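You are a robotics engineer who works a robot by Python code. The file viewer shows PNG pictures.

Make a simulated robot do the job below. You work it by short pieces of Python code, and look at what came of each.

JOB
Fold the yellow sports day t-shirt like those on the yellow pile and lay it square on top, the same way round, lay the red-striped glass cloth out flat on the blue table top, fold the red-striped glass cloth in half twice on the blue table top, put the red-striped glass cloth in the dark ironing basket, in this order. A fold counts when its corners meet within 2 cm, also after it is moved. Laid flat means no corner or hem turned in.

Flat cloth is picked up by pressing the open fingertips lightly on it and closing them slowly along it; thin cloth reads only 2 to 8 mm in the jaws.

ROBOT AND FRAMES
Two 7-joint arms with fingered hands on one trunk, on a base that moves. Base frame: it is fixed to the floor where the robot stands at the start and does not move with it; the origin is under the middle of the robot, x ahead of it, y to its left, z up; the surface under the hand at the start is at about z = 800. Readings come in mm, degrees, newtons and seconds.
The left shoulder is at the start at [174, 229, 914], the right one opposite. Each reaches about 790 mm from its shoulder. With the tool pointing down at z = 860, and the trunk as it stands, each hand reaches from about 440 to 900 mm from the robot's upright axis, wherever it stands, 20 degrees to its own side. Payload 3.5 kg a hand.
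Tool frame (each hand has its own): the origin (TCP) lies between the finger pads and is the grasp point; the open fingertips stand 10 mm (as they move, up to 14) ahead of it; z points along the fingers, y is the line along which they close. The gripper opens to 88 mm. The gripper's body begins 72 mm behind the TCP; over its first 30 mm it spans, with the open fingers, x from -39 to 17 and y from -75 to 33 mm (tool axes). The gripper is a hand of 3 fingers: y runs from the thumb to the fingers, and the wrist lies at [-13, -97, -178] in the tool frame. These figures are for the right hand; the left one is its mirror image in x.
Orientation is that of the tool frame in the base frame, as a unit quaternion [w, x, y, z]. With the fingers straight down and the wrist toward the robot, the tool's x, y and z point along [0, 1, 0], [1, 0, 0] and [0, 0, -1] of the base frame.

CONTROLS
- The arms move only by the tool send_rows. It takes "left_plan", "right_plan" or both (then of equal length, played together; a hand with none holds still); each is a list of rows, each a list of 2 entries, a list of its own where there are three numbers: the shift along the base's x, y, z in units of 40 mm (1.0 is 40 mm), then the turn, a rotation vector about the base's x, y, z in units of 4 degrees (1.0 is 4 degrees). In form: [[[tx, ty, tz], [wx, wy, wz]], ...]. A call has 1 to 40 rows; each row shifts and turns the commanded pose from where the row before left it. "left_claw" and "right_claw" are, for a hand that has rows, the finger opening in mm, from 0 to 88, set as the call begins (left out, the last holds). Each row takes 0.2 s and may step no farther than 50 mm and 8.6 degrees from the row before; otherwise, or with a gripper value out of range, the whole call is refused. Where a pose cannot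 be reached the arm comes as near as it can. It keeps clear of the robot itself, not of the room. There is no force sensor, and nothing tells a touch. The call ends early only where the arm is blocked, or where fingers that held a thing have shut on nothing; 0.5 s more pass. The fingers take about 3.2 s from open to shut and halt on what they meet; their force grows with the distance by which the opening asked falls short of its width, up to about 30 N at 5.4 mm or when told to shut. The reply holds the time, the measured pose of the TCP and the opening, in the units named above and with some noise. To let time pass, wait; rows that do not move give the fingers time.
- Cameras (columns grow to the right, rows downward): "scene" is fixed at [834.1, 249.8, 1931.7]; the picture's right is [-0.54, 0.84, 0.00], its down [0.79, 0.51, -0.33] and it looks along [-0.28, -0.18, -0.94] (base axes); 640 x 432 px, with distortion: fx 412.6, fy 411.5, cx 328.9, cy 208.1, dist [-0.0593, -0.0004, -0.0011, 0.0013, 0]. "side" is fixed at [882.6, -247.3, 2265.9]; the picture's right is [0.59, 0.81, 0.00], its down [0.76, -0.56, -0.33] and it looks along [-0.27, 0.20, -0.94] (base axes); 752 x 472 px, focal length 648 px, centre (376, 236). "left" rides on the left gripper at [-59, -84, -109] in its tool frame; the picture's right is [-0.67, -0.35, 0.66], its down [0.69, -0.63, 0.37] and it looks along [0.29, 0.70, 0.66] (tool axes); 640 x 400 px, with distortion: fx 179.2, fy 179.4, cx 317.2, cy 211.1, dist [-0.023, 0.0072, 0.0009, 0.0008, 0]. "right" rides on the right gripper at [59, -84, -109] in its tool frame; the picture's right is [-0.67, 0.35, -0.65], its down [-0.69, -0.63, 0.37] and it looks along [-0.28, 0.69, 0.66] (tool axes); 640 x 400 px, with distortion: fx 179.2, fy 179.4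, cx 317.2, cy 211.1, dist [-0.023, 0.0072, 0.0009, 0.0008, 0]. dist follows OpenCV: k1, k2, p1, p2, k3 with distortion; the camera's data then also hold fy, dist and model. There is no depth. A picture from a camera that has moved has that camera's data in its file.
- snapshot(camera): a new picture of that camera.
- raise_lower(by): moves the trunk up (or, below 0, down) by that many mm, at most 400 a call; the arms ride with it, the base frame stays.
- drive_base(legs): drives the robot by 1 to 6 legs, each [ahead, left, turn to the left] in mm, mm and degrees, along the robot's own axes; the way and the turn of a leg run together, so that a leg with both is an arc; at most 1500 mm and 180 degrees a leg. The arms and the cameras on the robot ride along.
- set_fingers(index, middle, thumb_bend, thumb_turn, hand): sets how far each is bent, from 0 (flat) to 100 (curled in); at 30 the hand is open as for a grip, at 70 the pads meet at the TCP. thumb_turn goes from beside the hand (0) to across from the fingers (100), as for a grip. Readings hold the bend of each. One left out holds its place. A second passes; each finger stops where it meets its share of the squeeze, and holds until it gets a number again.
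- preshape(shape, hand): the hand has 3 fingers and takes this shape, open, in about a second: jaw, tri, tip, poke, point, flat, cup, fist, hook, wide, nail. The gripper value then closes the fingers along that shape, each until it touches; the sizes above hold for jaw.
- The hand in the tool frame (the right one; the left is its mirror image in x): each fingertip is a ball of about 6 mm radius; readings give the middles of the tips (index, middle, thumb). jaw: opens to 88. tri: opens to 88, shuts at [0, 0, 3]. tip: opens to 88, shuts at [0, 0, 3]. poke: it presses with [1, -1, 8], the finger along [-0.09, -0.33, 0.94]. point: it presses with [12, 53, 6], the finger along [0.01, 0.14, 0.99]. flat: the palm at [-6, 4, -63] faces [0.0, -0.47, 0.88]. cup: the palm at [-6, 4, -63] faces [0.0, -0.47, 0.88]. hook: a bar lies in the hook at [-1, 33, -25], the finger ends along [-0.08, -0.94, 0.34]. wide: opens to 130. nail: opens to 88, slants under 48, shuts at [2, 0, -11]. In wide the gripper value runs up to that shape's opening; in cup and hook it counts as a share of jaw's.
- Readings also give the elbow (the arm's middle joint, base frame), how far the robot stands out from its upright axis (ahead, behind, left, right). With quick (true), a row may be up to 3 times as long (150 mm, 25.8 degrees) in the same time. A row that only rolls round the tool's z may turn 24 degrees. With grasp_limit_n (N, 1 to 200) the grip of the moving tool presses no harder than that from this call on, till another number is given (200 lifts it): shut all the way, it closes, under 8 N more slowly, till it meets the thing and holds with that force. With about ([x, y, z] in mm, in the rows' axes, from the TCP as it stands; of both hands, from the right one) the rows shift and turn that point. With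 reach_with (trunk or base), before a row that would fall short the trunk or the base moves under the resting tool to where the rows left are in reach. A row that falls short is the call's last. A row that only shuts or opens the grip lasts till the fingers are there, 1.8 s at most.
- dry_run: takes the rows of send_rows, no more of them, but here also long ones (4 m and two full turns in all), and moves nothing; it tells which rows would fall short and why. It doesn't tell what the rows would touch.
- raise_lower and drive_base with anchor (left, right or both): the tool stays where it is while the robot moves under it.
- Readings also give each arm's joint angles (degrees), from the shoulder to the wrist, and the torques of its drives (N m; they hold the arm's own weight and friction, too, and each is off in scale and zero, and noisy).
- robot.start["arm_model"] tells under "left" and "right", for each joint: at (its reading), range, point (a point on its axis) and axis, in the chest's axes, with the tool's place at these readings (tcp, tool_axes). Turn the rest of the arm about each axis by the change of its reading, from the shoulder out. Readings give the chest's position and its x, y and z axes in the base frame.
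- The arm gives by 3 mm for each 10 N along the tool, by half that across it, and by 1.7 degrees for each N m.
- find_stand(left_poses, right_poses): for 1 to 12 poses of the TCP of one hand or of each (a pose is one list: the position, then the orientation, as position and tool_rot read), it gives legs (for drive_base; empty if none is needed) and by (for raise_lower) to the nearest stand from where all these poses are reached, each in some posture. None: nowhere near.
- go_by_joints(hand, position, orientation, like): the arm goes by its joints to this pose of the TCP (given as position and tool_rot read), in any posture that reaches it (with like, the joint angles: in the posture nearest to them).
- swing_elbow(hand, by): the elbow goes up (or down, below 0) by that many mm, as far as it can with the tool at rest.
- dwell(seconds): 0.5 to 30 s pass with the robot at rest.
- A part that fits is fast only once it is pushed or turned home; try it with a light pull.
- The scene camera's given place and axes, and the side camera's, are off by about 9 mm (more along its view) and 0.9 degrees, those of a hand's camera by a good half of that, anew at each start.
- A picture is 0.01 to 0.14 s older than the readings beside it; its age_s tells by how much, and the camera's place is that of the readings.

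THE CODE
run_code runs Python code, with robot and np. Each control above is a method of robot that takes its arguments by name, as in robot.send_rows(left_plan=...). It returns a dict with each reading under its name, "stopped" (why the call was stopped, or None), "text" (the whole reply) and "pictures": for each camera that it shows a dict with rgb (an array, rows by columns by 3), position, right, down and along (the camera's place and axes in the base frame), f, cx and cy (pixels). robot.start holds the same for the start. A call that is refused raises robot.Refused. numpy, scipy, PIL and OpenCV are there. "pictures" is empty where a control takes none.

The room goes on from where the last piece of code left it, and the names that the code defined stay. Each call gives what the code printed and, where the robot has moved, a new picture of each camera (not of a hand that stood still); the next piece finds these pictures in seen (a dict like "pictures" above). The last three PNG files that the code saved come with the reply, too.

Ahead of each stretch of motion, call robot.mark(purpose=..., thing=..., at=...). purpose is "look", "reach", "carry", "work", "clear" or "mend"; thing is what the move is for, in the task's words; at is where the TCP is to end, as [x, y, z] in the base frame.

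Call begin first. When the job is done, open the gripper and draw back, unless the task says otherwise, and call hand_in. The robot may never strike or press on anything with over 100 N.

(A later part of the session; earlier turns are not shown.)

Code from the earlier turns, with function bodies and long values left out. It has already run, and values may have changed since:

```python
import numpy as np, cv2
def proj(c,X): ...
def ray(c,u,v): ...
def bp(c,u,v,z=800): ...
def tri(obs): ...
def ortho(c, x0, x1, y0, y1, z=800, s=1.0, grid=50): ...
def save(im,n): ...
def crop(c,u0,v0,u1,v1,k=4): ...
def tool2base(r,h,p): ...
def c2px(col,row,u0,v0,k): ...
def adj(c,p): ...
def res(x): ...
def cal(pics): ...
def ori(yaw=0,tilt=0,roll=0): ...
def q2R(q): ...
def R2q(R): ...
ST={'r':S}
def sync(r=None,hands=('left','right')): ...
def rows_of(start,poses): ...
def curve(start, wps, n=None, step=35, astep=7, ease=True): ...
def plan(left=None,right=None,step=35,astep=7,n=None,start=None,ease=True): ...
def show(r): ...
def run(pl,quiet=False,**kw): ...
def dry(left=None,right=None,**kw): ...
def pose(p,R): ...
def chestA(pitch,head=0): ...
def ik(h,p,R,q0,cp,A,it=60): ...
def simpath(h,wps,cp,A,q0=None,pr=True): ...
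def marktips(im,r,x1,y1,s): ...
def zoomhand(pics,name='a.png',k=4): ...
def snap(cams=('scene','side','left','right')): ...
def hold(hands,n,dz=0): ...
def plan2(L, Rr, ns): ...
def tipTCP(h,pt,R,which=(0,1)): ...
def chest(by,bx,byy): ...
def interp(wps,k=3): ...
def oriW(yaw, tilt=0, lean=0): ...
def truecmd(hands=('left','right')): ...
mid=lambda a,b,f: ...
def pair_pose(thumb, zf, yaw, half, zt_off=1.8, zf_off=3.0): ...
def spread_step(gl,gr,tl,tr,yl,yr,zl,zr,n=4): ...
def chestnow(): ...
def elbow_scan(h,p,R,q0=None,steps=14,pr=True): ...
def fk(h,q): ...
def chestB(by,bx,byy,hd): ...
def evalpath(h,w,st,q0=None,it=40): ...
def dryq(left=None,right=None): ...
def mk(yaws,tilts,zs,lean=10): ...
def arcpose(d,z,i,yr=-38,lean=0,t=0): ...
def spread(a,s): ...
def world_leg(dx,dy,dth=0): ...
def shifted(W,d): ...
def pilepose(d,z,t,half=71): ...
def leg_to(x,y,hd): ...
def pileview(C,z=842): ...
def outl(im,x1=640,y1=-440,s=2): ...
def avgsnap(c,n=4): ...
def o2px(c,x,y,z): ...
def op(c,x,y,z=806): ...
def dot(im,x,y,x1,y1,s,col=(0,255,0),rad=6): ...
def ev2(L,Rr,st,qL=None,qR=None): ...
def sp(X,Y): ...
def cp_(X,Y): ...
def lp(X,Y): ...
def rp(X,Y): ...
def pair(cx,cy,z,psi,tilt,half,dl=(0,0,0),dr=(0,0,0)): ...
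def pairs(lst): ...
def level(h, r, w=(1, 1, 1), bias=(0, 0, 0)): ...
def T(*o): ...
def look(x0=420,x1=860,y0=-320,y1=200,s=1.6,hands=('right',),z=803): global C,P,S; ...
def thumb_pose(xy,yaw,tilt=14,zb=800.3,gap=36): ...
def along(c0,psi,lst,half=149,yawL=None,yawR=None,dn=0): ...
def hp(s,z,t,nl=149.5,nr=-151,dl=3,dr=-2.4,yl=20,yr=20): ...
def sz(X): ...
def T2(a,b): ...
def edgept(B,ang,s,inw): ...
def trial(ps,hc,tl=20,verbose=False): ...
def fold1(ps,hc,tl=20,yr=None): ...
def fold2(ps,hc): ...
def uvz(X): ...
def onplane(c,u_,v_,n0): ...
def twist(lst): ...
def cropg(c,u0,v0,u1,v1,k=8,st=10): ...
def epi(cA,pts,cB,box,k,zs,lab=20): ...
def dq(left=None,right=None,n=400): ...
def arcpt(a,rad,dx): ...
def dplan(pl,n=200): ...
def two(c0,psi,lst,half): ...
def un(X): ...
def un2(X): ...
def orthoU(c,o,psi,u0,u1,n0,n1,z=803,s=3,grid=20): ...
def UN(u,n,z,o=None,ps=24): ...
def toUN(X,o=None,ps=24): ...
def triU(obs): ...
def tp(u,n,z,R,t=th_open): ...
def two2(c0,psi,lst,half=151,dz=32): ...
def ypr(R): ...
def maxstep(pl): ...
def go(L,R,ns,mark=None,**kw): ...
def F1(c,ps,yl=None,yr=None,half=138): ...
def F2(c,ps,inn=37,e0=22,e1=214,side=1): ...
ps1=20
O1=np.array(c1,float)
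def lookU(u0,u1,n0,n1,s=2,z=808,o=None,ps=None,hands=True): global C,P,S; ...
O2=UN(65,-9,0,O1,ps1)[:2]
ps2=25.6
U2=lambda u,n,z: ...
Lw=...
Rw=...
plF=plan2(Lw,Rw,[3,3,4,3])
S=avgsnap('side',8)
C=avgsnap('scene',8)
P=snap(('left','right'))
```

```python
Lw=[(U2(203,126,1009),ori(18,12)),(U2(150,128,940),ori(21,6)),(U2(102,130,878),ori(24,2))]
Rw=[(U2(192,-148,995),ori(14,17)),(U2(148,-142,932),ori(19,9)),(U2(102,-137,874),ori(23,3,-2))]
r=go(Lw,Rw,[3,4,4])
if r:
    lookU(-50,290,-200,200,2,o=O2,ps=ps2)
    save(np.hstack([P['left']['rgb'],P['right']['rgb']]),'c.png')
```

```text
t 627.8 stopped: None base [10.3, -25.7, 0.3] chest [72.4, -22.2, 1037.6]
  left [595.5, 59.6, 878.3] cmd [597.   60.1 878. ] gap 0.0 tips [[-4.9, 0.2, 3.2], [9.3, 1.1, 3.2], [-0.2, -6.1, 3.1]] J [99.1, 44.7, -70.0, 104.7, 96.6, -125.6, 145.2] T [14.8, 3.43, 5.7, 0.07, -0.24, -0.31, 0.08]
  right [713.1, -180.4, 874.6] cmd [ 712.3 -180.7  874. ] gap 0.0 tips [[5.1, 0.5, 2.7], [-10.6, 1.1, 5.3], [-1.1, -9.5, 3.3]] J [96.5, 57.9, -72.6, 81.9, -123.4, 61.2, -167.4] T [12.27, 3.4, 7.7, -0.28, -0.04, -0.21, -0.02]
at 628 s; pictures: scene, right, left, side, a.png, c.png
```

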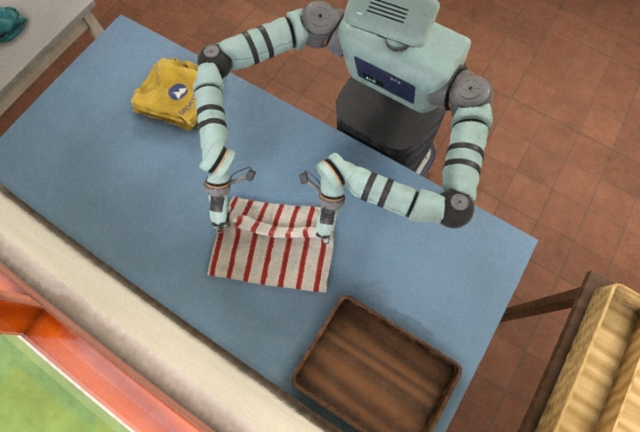

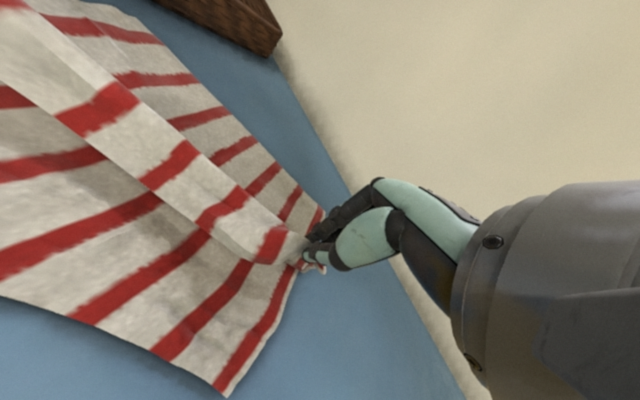

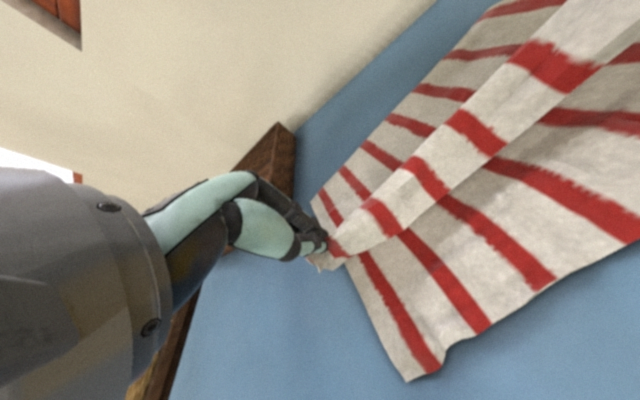

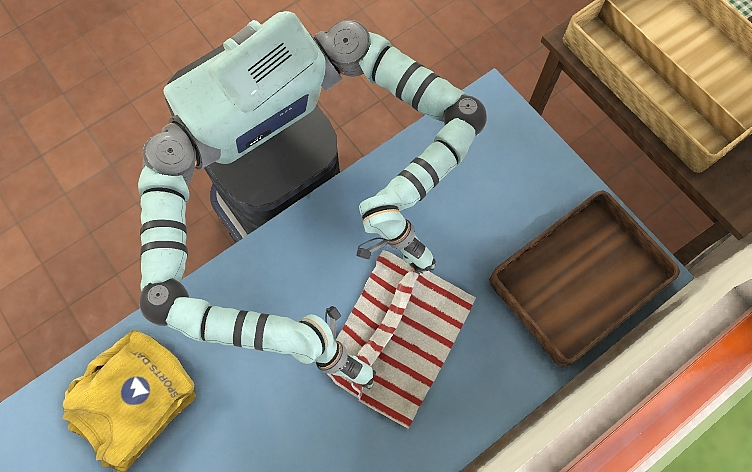

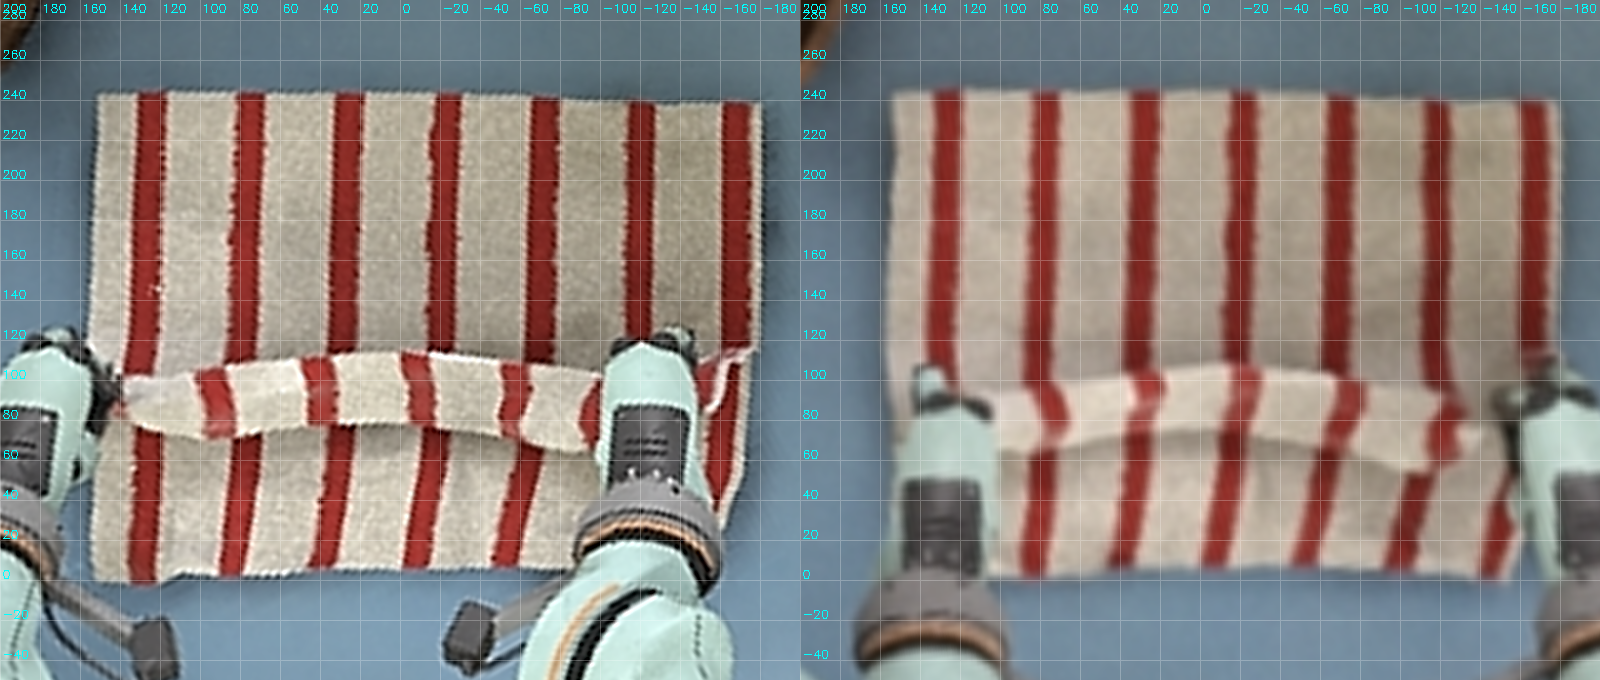

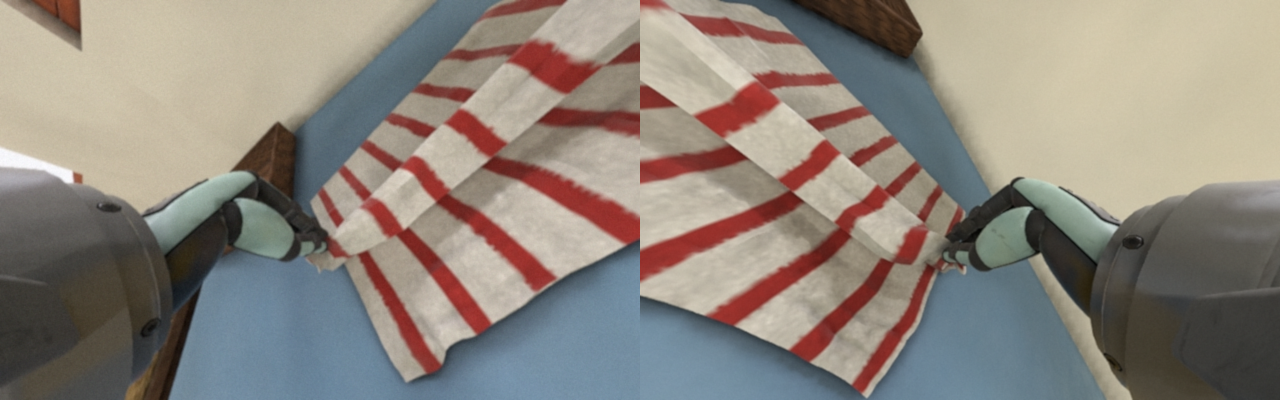

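```python
L_=P['left'];R_=P['right']
save(np.hstack([cropg(L_,290,210,390,300,8),cropg(R_,250,210,350,300,8)]),'c.png')
save(np.hstack([cropg(L_,380,320,480,400,8),cropg(R_,180,320,280,400,8)]),'b.png')
for z in (805,809): print(z,toUN(bp(L_,407,382.5,z),O2,ps2),toUN(bp(R_,227,398,z),O2,ps2))
for h in ('left','right'): print(toUN(ST['r'][h+'_position'],O2,ps2))
```

```text
805 [  2.9 154.1 805. ] [ 3.000e-01 -1.567e+02  8.050e+02]
809 [  3.1 152.3 809. ] [ 6.000e-01 -1.547e+02  8.090e+02]
[100.5 130.2 878.3]
[ 102.8 -137.1  874.6]
at 628 s; pictures: c.png, b.png
```

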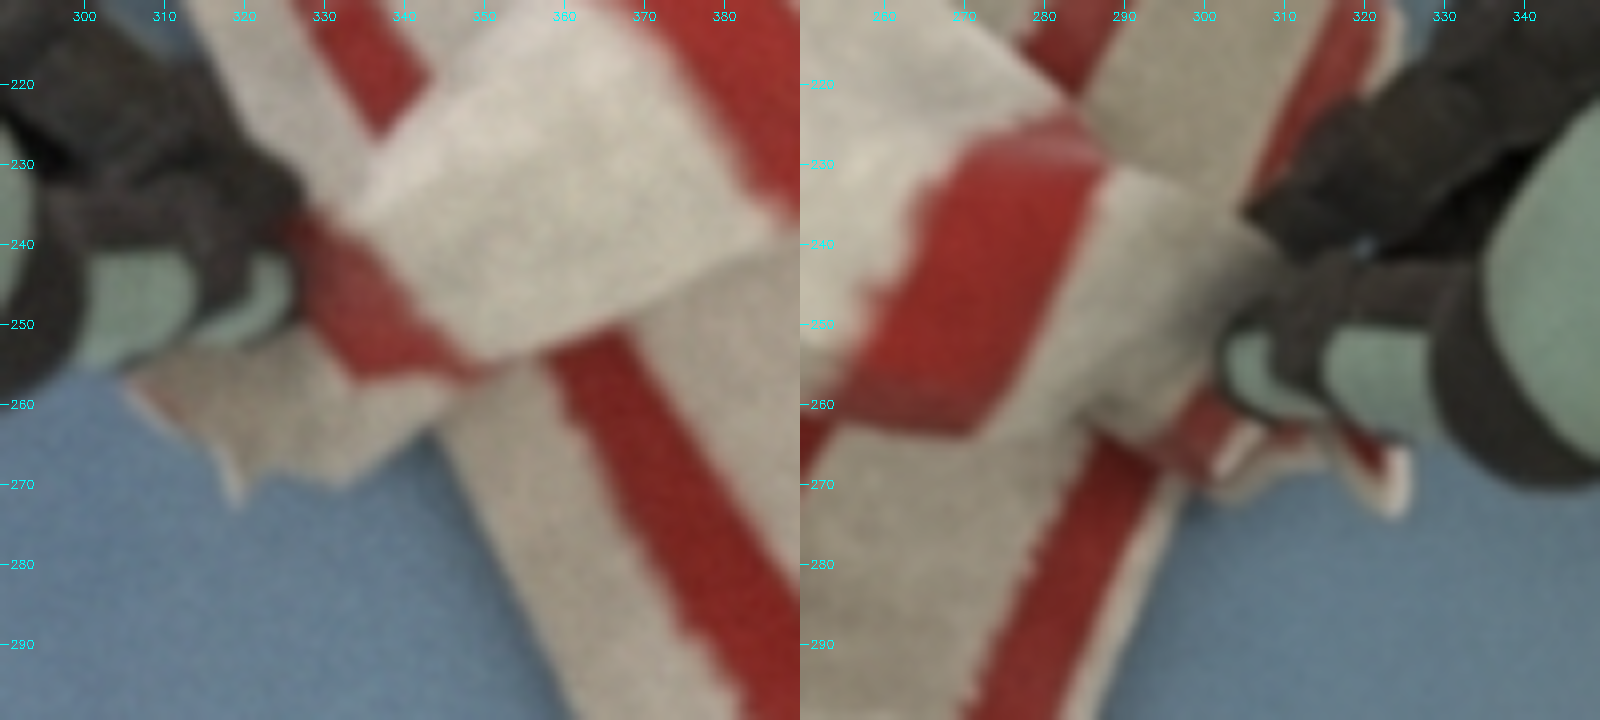

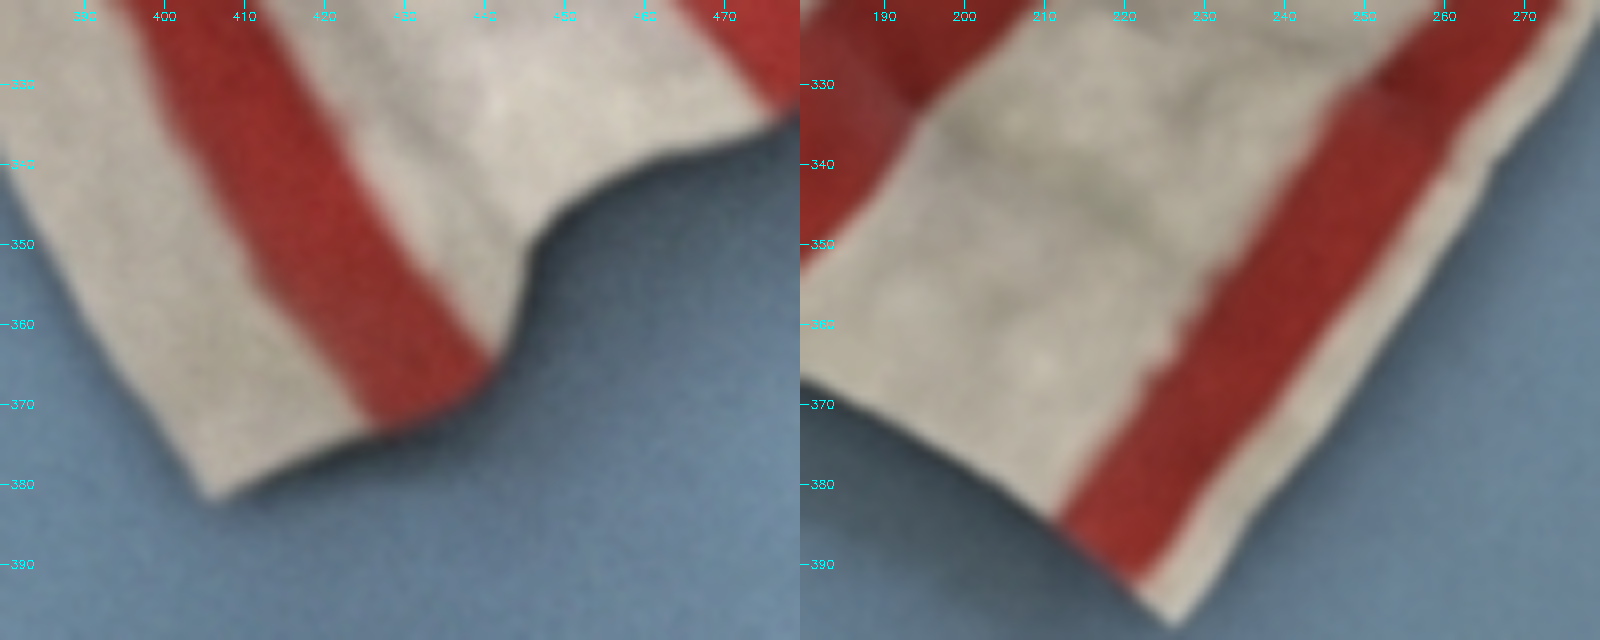

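```python
for t in (0,-8,-14):
    print(t,dq([(U2(66,131,860),ori(25,t/2)),(U2(36,132,846),ori(25,t)),(U2(44,129,818),ori(25,t))],[(U2(66,-136,858),ori(23,t/2,-3)),(U2(34,-136,846),ori(23,t,-4)),(U2(42,-132,818),ori(23,t,-5))],n=170))
```

```text
0 every row is in reach
-8 every row is in reach
-14 every row is in reach
at 628 s; pictures: scene, side
```

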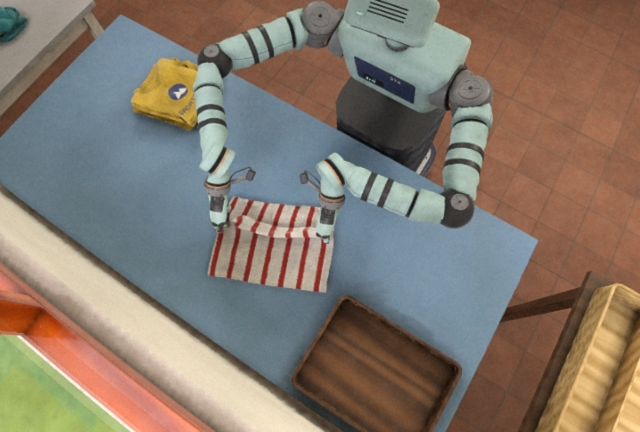

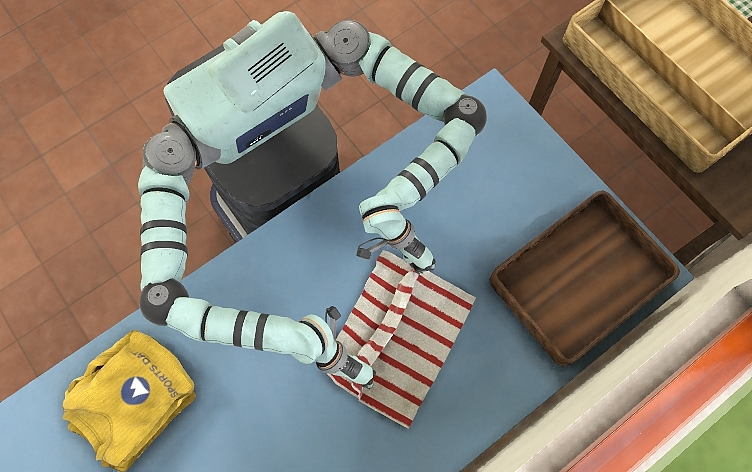

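```python
Lw=[(U2(70,131,864),ori(25,-5)),(U2(47,132,853),ori(25,-12))]
Rw=[(U2(70,-136,862),ori(23,-5,-3)),(U2(46,-136,853),ori(23,-12,-4))]
r=go(Lw,Rw,[3,3])
if r:
    lookU(-50,290,-200,200,2,o=O2,ps=ps2)
    save(np.hstack([crop(P['left'],260,100,620,400,2.2),crop(P['right'],20,100,380,400,2.2)]),'c.png')
```

```text
t 630.2 stopped: None base [10.3, -25.7, 0.3] chest [71.7, -22.1, 1038.9]
  left [545.3, 38.2, 853.1] cmd [546.5  38.1 853. ] gap 0.0 tips [[-6.4, 1.1, 2.4], [9.3, 1.1, 3.2], [0.1, -5.2, 1.7]] J [98.0, 43.9, -69.9, 106.3, 107.7, -122.7, 148.3] T [14.24, 3.53, 5.84, 0.08, -0.18, -0.19, 0.04]
  right [660.8, -203.7, 853.2] cmd [ 661.4 -204.   853. ] gap 0.0 tips [[5.1, 0.5, 2.7], [-10.6, 1.1, 5.3], [-1.8, -8.9, 3.7]] J [106.4, 60.3, -89.0, 84.9, -111.7, 68.0, -171.5] T [11.77, 3.44, 7.45, -0.66, -0.08, -0.17, 0.02]
at 630 s; pictures: scene, right, left, side, a.png, c.png
```

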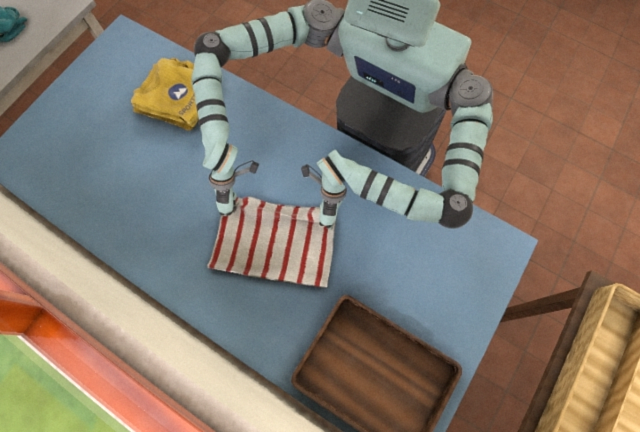

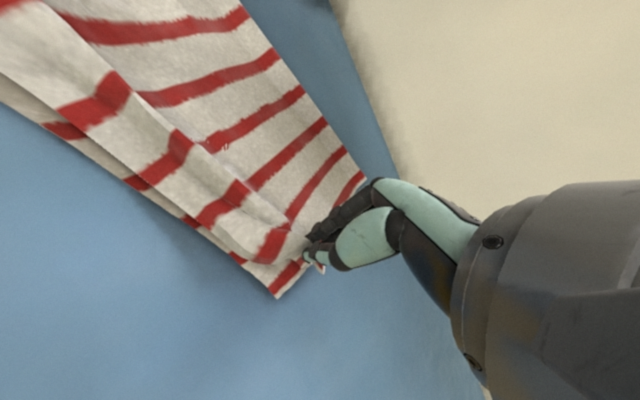

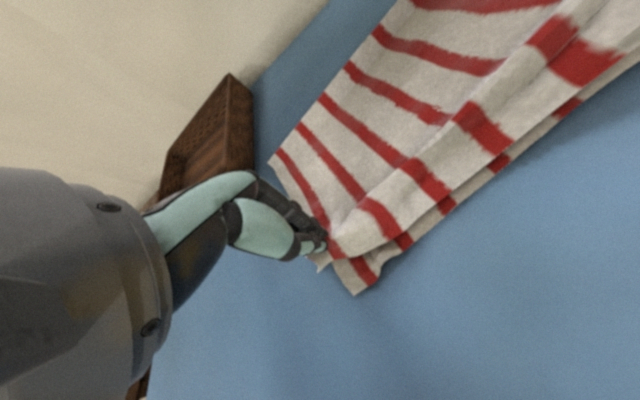

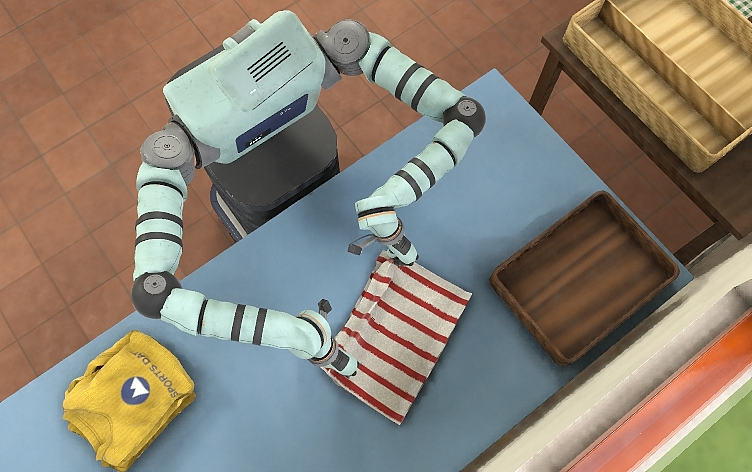

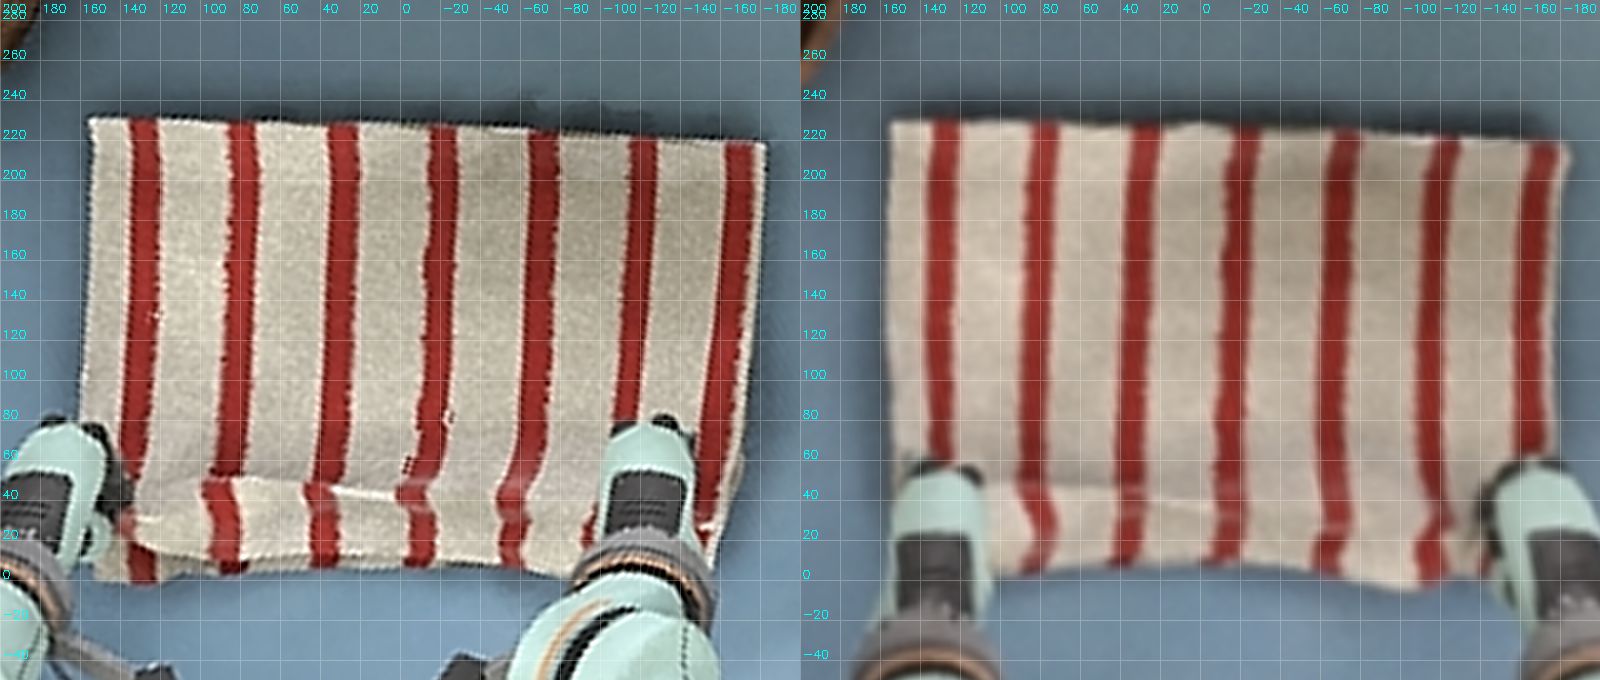

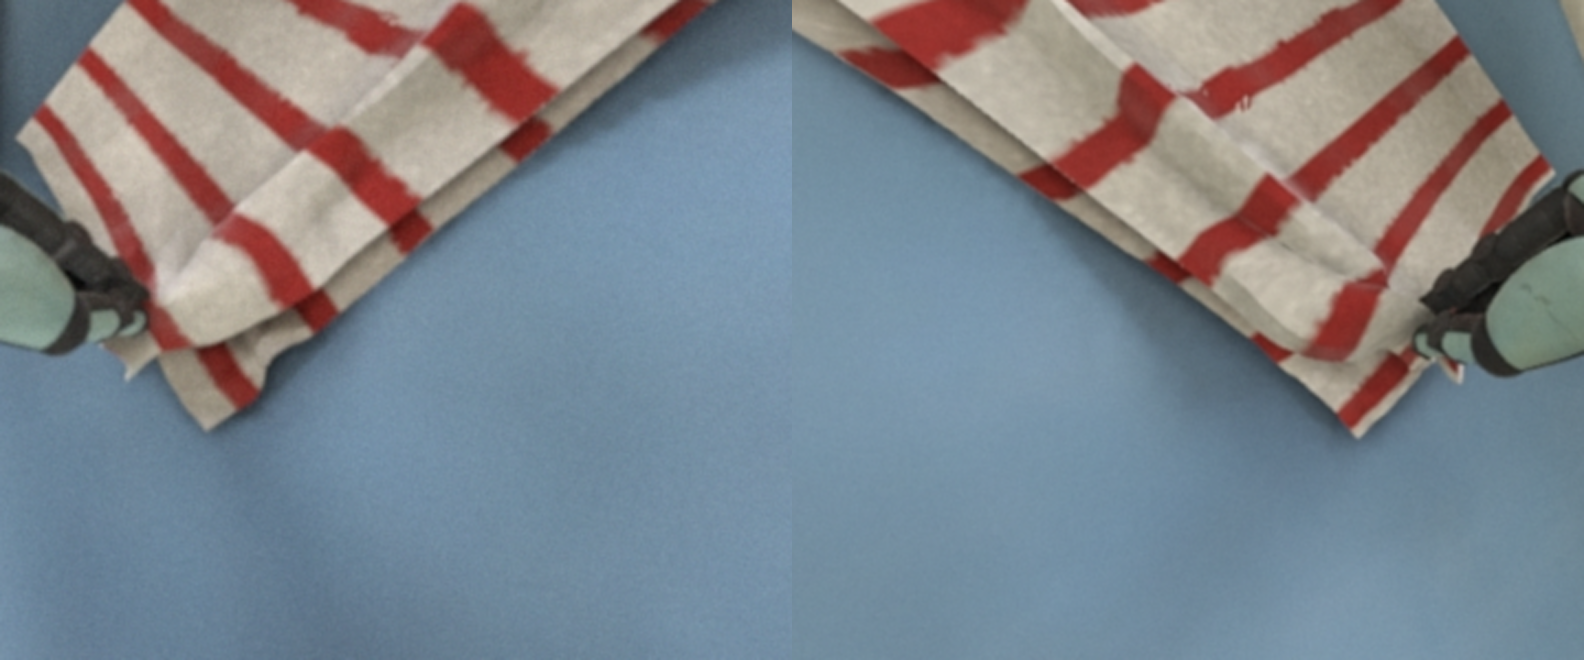

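```python
Lw=[(U2(44,131,842),ori(25,-12)),(U2(48,130,828),ori(25,-11)),(U2(50,129.5,819),ori(25,-9))]
Rw=[(U2(41,-135,842),ori(22,-12,-4)),(U2(45,-133.5,828),ori(22,-11,-5)),(U2(47,-133,819),ori(22,-9,-5))]
r=go(Lw,Rw,[2,2,2])
if r:
    lookU(-50,290,-200,200,2,o=O2,ps=ps2)
    save(np.hstack([cropg(P['left'],280,190,420,310,6),cropg(P['right'],220,190,360,310,6)]),'c.png')
```

```text
t 632.7 stopped: None base [10.3, -25.7, 0.3] chest [71.6, -22.2, 1038.9]
  left [550.2, 36.8, 818.7] cmd [550.3  37.2 819. ] gap 0.0 tips [[-6.4, 1.1, 2.4], [9.3, 1.1, 3.2], [0.1, -5.2, 1.7]] J [94.5, 41.7, -72.1, 105.8, 99.8, -121.0, 148.5] T [14.05, 3.58, 5.72, 0.55, -0.21, -0.21, 0.04]
  right [659.9, -200.7, 819.6] cmd [ 661.  -200.9  819. ] gap 0.0 tips [[5.1, 0.5, 2.7], [-10.6, 1.1, 5.3], [-1.8, -8.9, 3.7]] J [102.7, 60.1, -89.6, 88.0, -118.0, 62.4, -163.2] T [11.77, 3.24, 7.5, -0.65, -0.09, -0.2, 0.01]
at 633 s; pictures: scene, right, left, side, a.png, c.png
```

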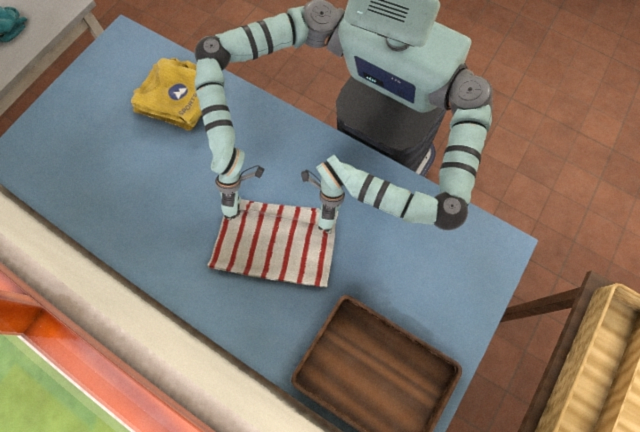

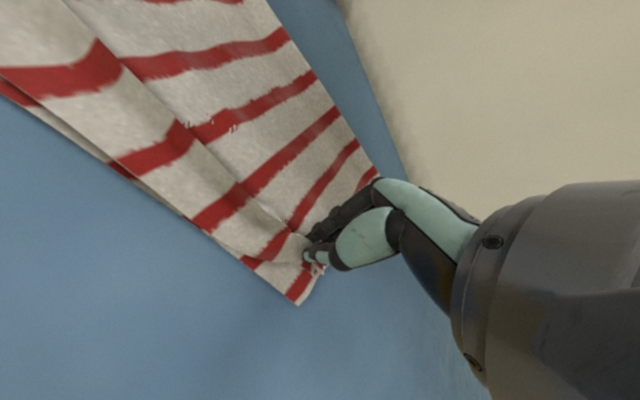

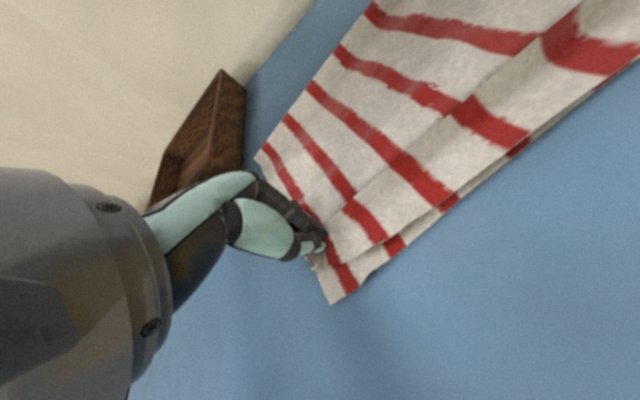

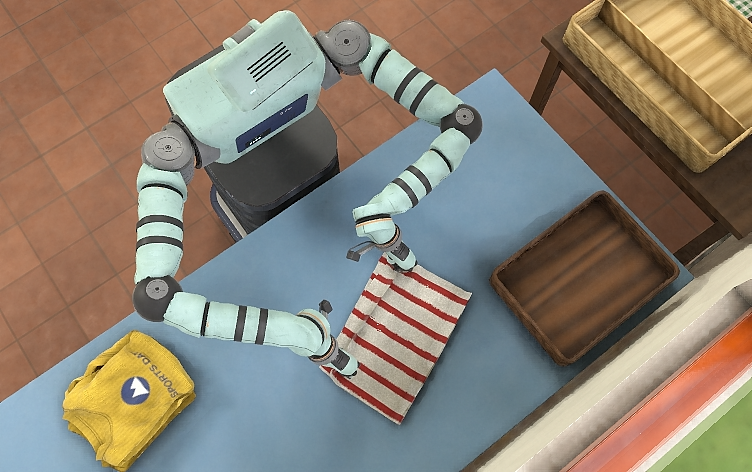

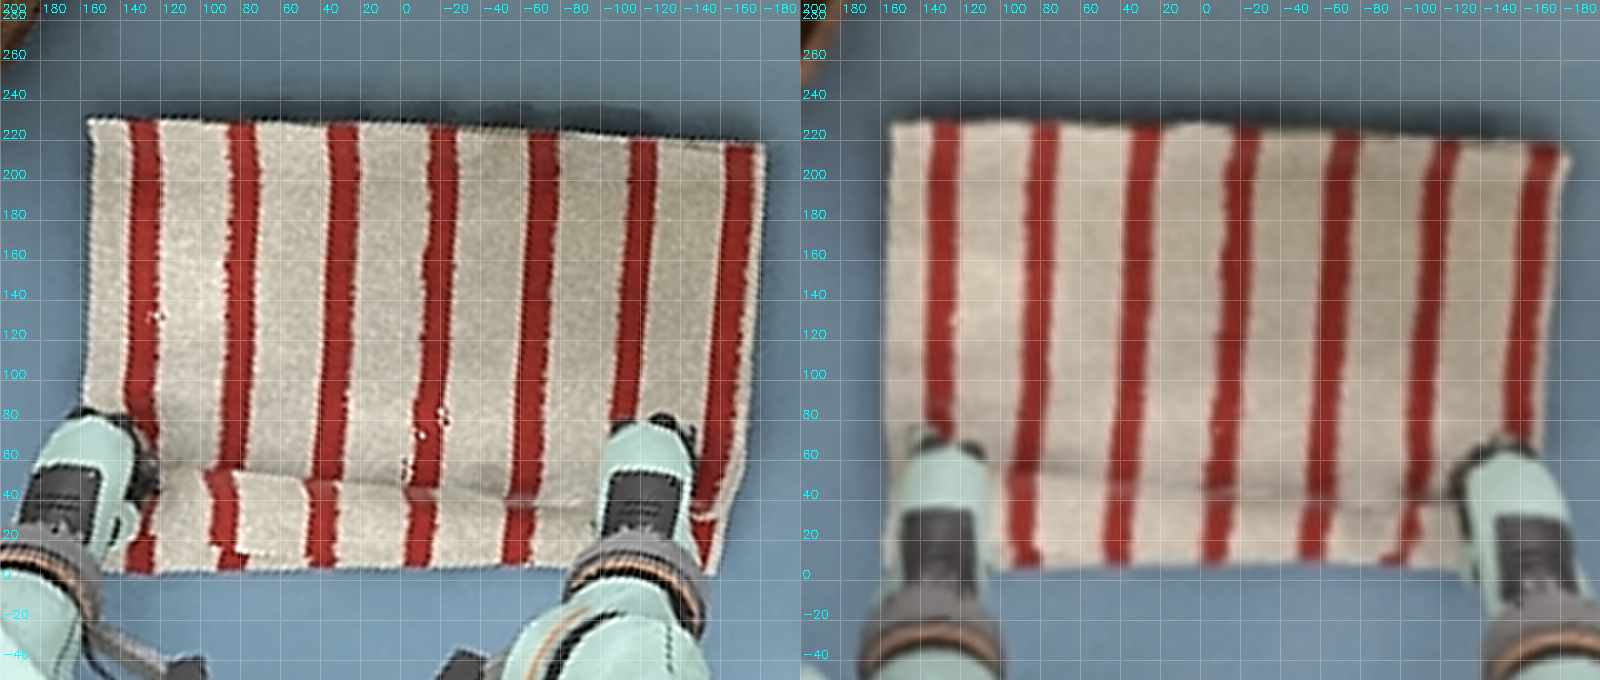

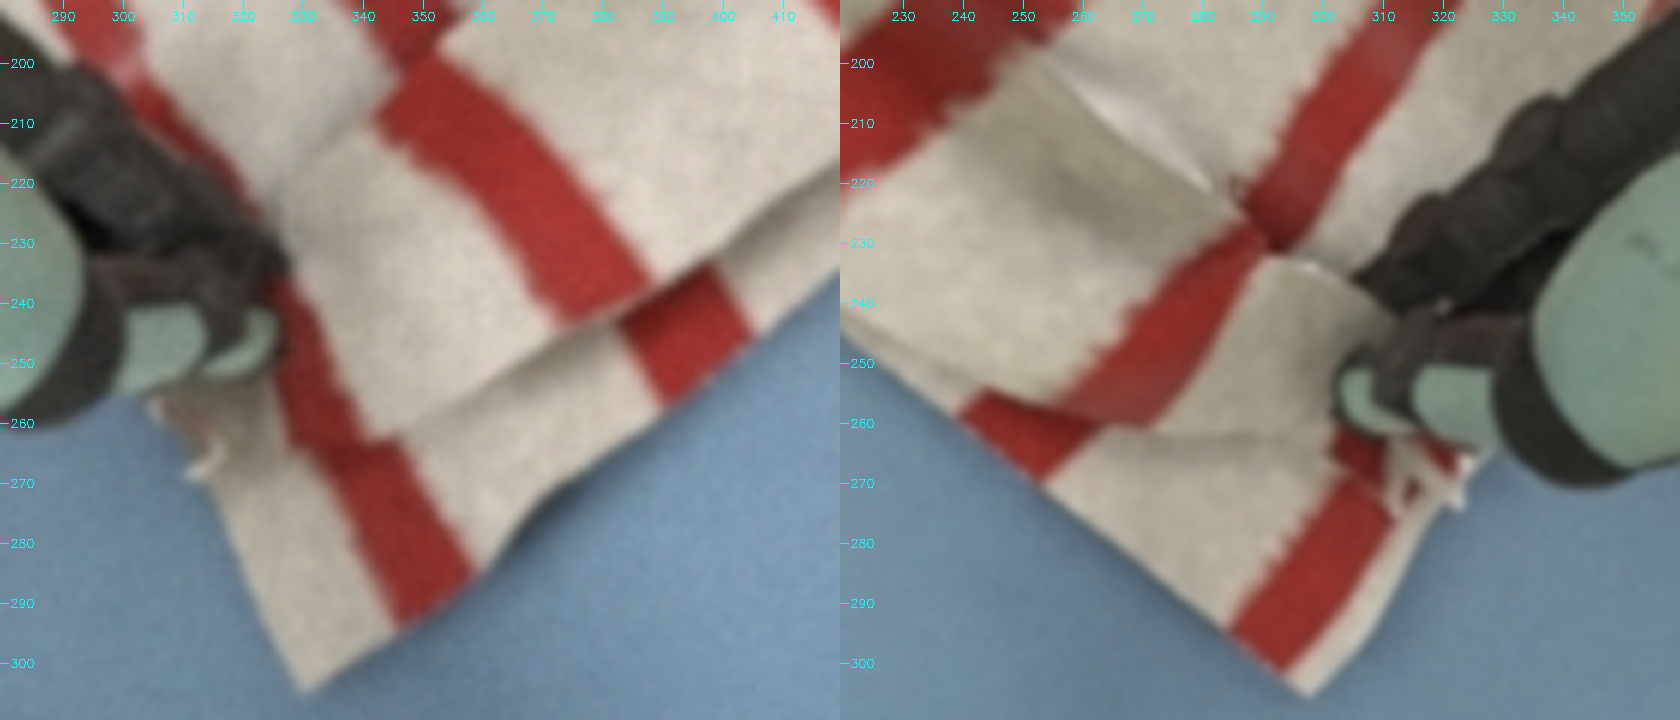

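```python
for h,a,b in (('left',(322,272),(330,305)),('right',(312,275),(298,306))):
    print(h,toUN(bp(P[h],*a,810),O2,ps2),toUN(bp(P[h],*b,806),O2,ps2),toUN(ST['r'][h+'_position'],O2,ps2))
Lw=[(U2(47,129.5,821),ori(25,-4)),(U2(44,129.5,822),ori(25,0))]
Rw=[(U2(44,-133,821),ori(22,-4,-5)),(U2(41,-133,822),ori(22,0,-5))]
r=go(Lw,Rw,[3,3],mark=('clear',),left_claw=36,right_claw=36)
if r:
    lookU(-50,290,-200,200,2,o=O2,ps=ps2)
    save(np.hstack([cropg(P['left'],280,190,420,310,6),cropg(P['right'],220,190,360,310,6)]),'c.png')
```

```text
left [ 30.2 143.9 810. ] [  7.4 154.2 806. ] [ 49.8 129.2 818.7]
right [  29.3 -150.2  810. ] [   3.2 -153.5  806. ] [  46.1 -132.4  819.6]
t 634.3 stopped: None base [10.3, -25.7, 0.3] chest [72.0, -22.5, 1037.4]
  left [544.4, 34.2, 821.8] cmd [544.9  34.6 822. ] gap 37.4 tips [[-4.9, 24.0, 3.0], [9.0, 24.9, 2.4], [-0.1, -24.9, 1.6]] J [97.0, 40.5, -76.6, 111.0, 96.9, -127.2, 158.8] T [14.23, 3.52, 5.63, 0.52, -0.23, -0.36, 0.07]
  right [655.0, -203.1, 822.6] cmd [ 655.6 -203.5  822. ] gap 35.1 tips [[4.8, 24.1, 3.5], [-8.6, 23.5, 2.9], [0.2, -25.3, 2.9]] J [99.7, 65.6, -87.7, 97.6, -128.9, 55.6, -150.4] T [10.73, 3.48, 7.76, -0.29, -0.12, -0.32, 0.01]
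at 634 s; pictures: scene, right, left, side, a.png, c.png
```

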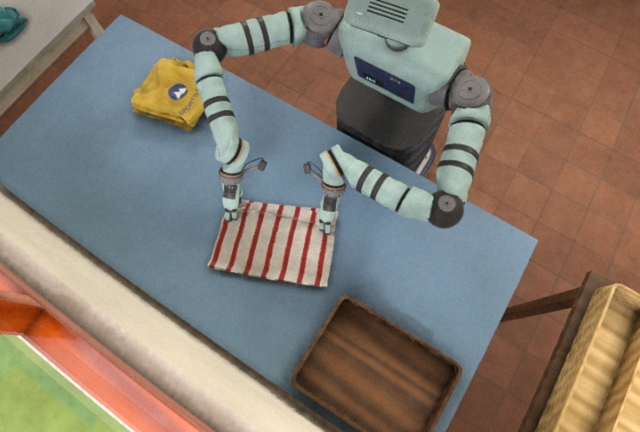

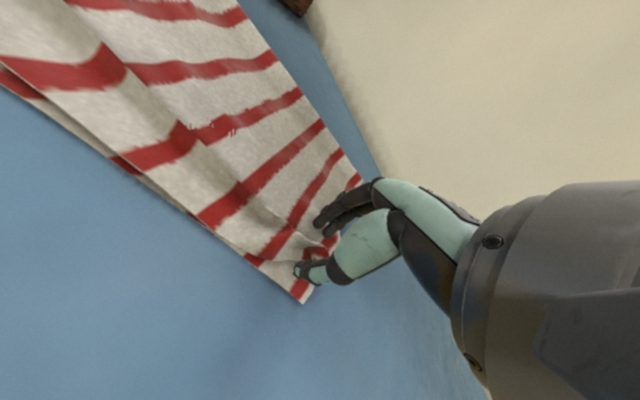

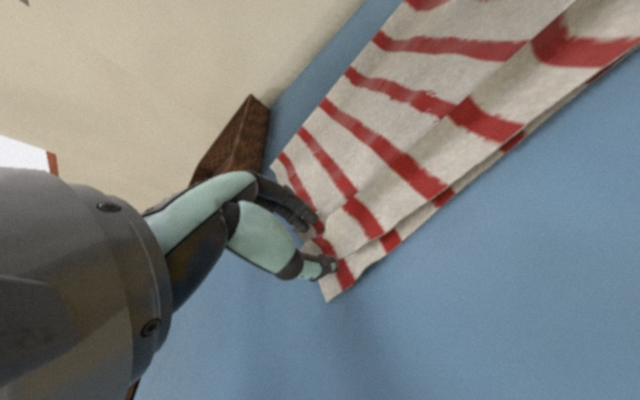

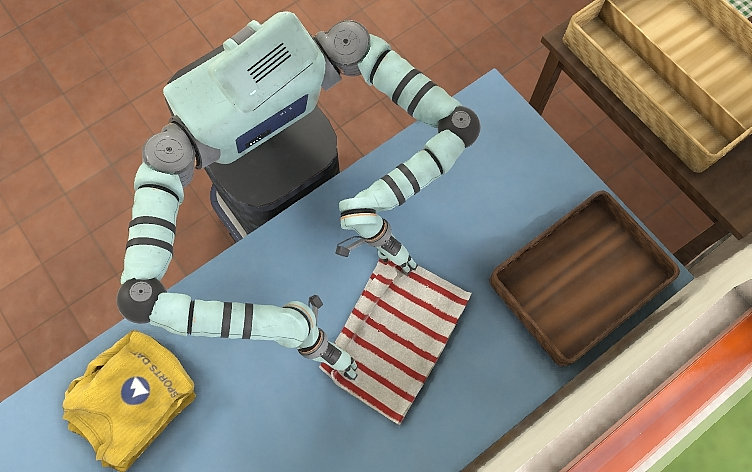

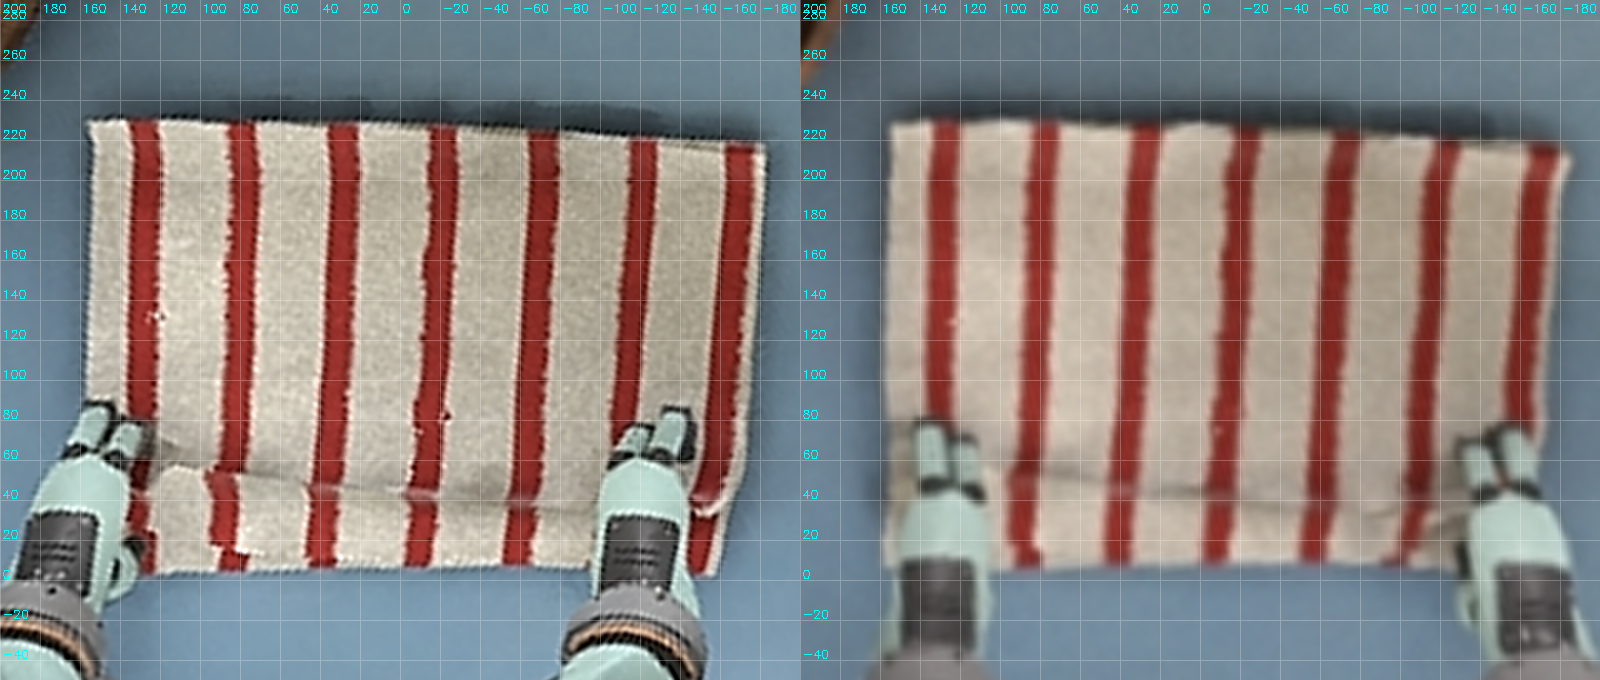

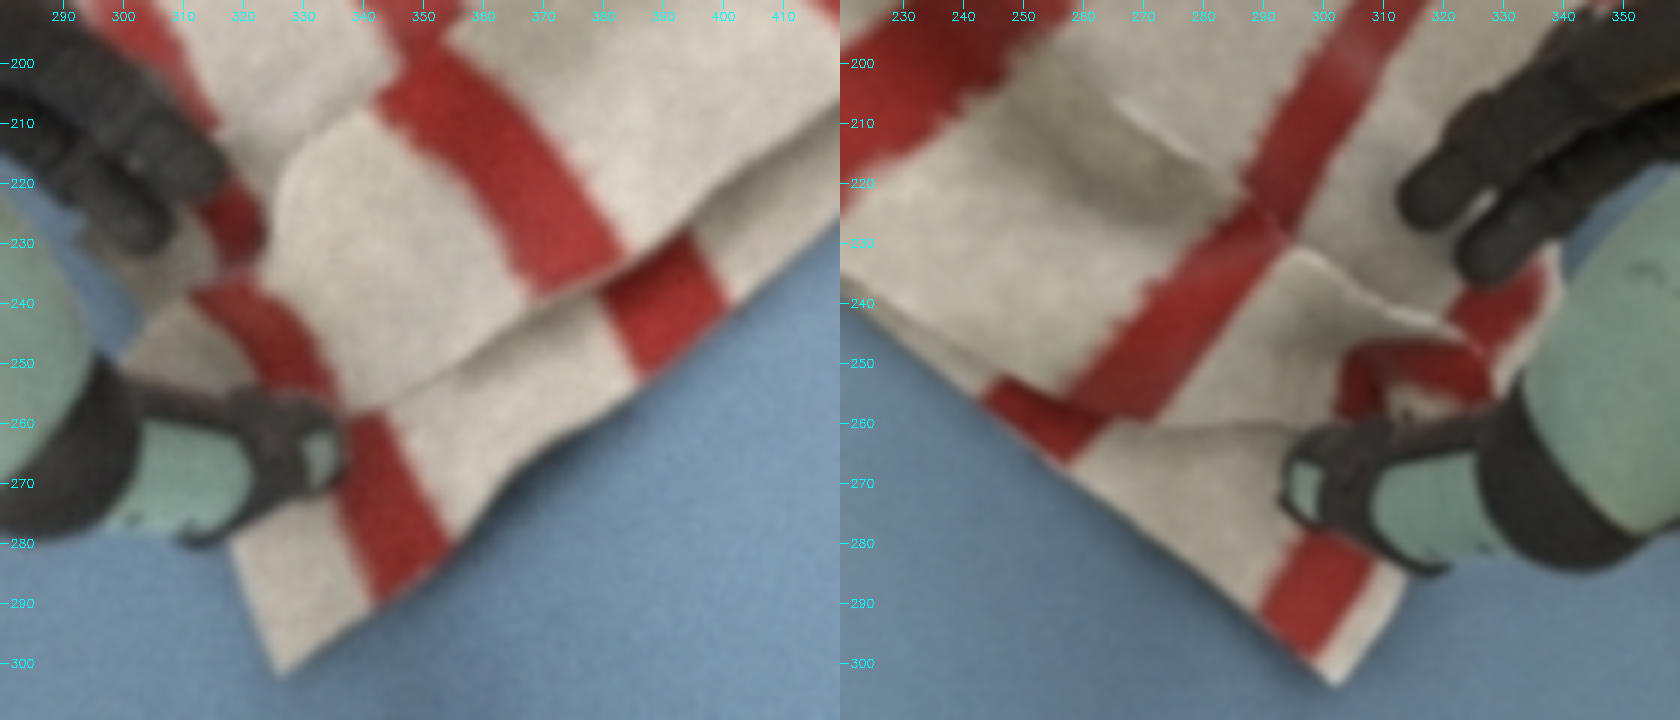

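```python
Lw=[(U2(48,135,828),ori(25,0)),(U2(52,138,826),ori(25,0)),(U2(52,138,811),ori(25,0))]
Rw=[(U2(47,-139,828),ori(23,0,-5)),(U2(52,-142,826),ori(23,0,-5)),(U2(52,-142,811),ori(23,0,-5))]
r=go(Lw,Rw,[2,2,3],mark=('work',),left_claw=22,right_claw=22)
if r:
    lookU(-50,290,-200,200,2,o=O2,ps=ps2)
    save(np.hstack([cropg(P['left'],280,190,420,310,6),cropg(P['right'],220,190,360,310,6)]),'c.png')
```

```text
t 636.2 stopped: None base [10.3, -25.7, 0.3] chest [71.4, -22.3, 1037.6]
  left [548.2, 45.6, 812.0] cmd [548.4  45.7 811. ] gap 20.4 tips [[-5.4, 15.7, 3.0], [8.4, 17.0, 3.1], [0.1, -17.8, 2.6]] J [94.9, 41.9, -76.4, 111.2, 93.9, -125.4, 156.5] T [11.72, 2.71, 4.37, 0.47, -0.09, -0.1, 0.03]
  right [667.9, -206.5, 811.5] cmd [ 669.4 -206.8  811. ] gap 22.2 tips [[5.1, 17.0, 2.5], [-9.0, 17.5, 3.3], [-0.1, -16.7, 1.9]] J [98.4, 63.8, -87.7, 93.3, -127.0, 53.1, -153.4] T [10.85, 3.41, 6.74, -0.08, 0.07, 0.04, -0.06]
at 636 s; pictures: scene, right, left, side, a.png, c.png
```

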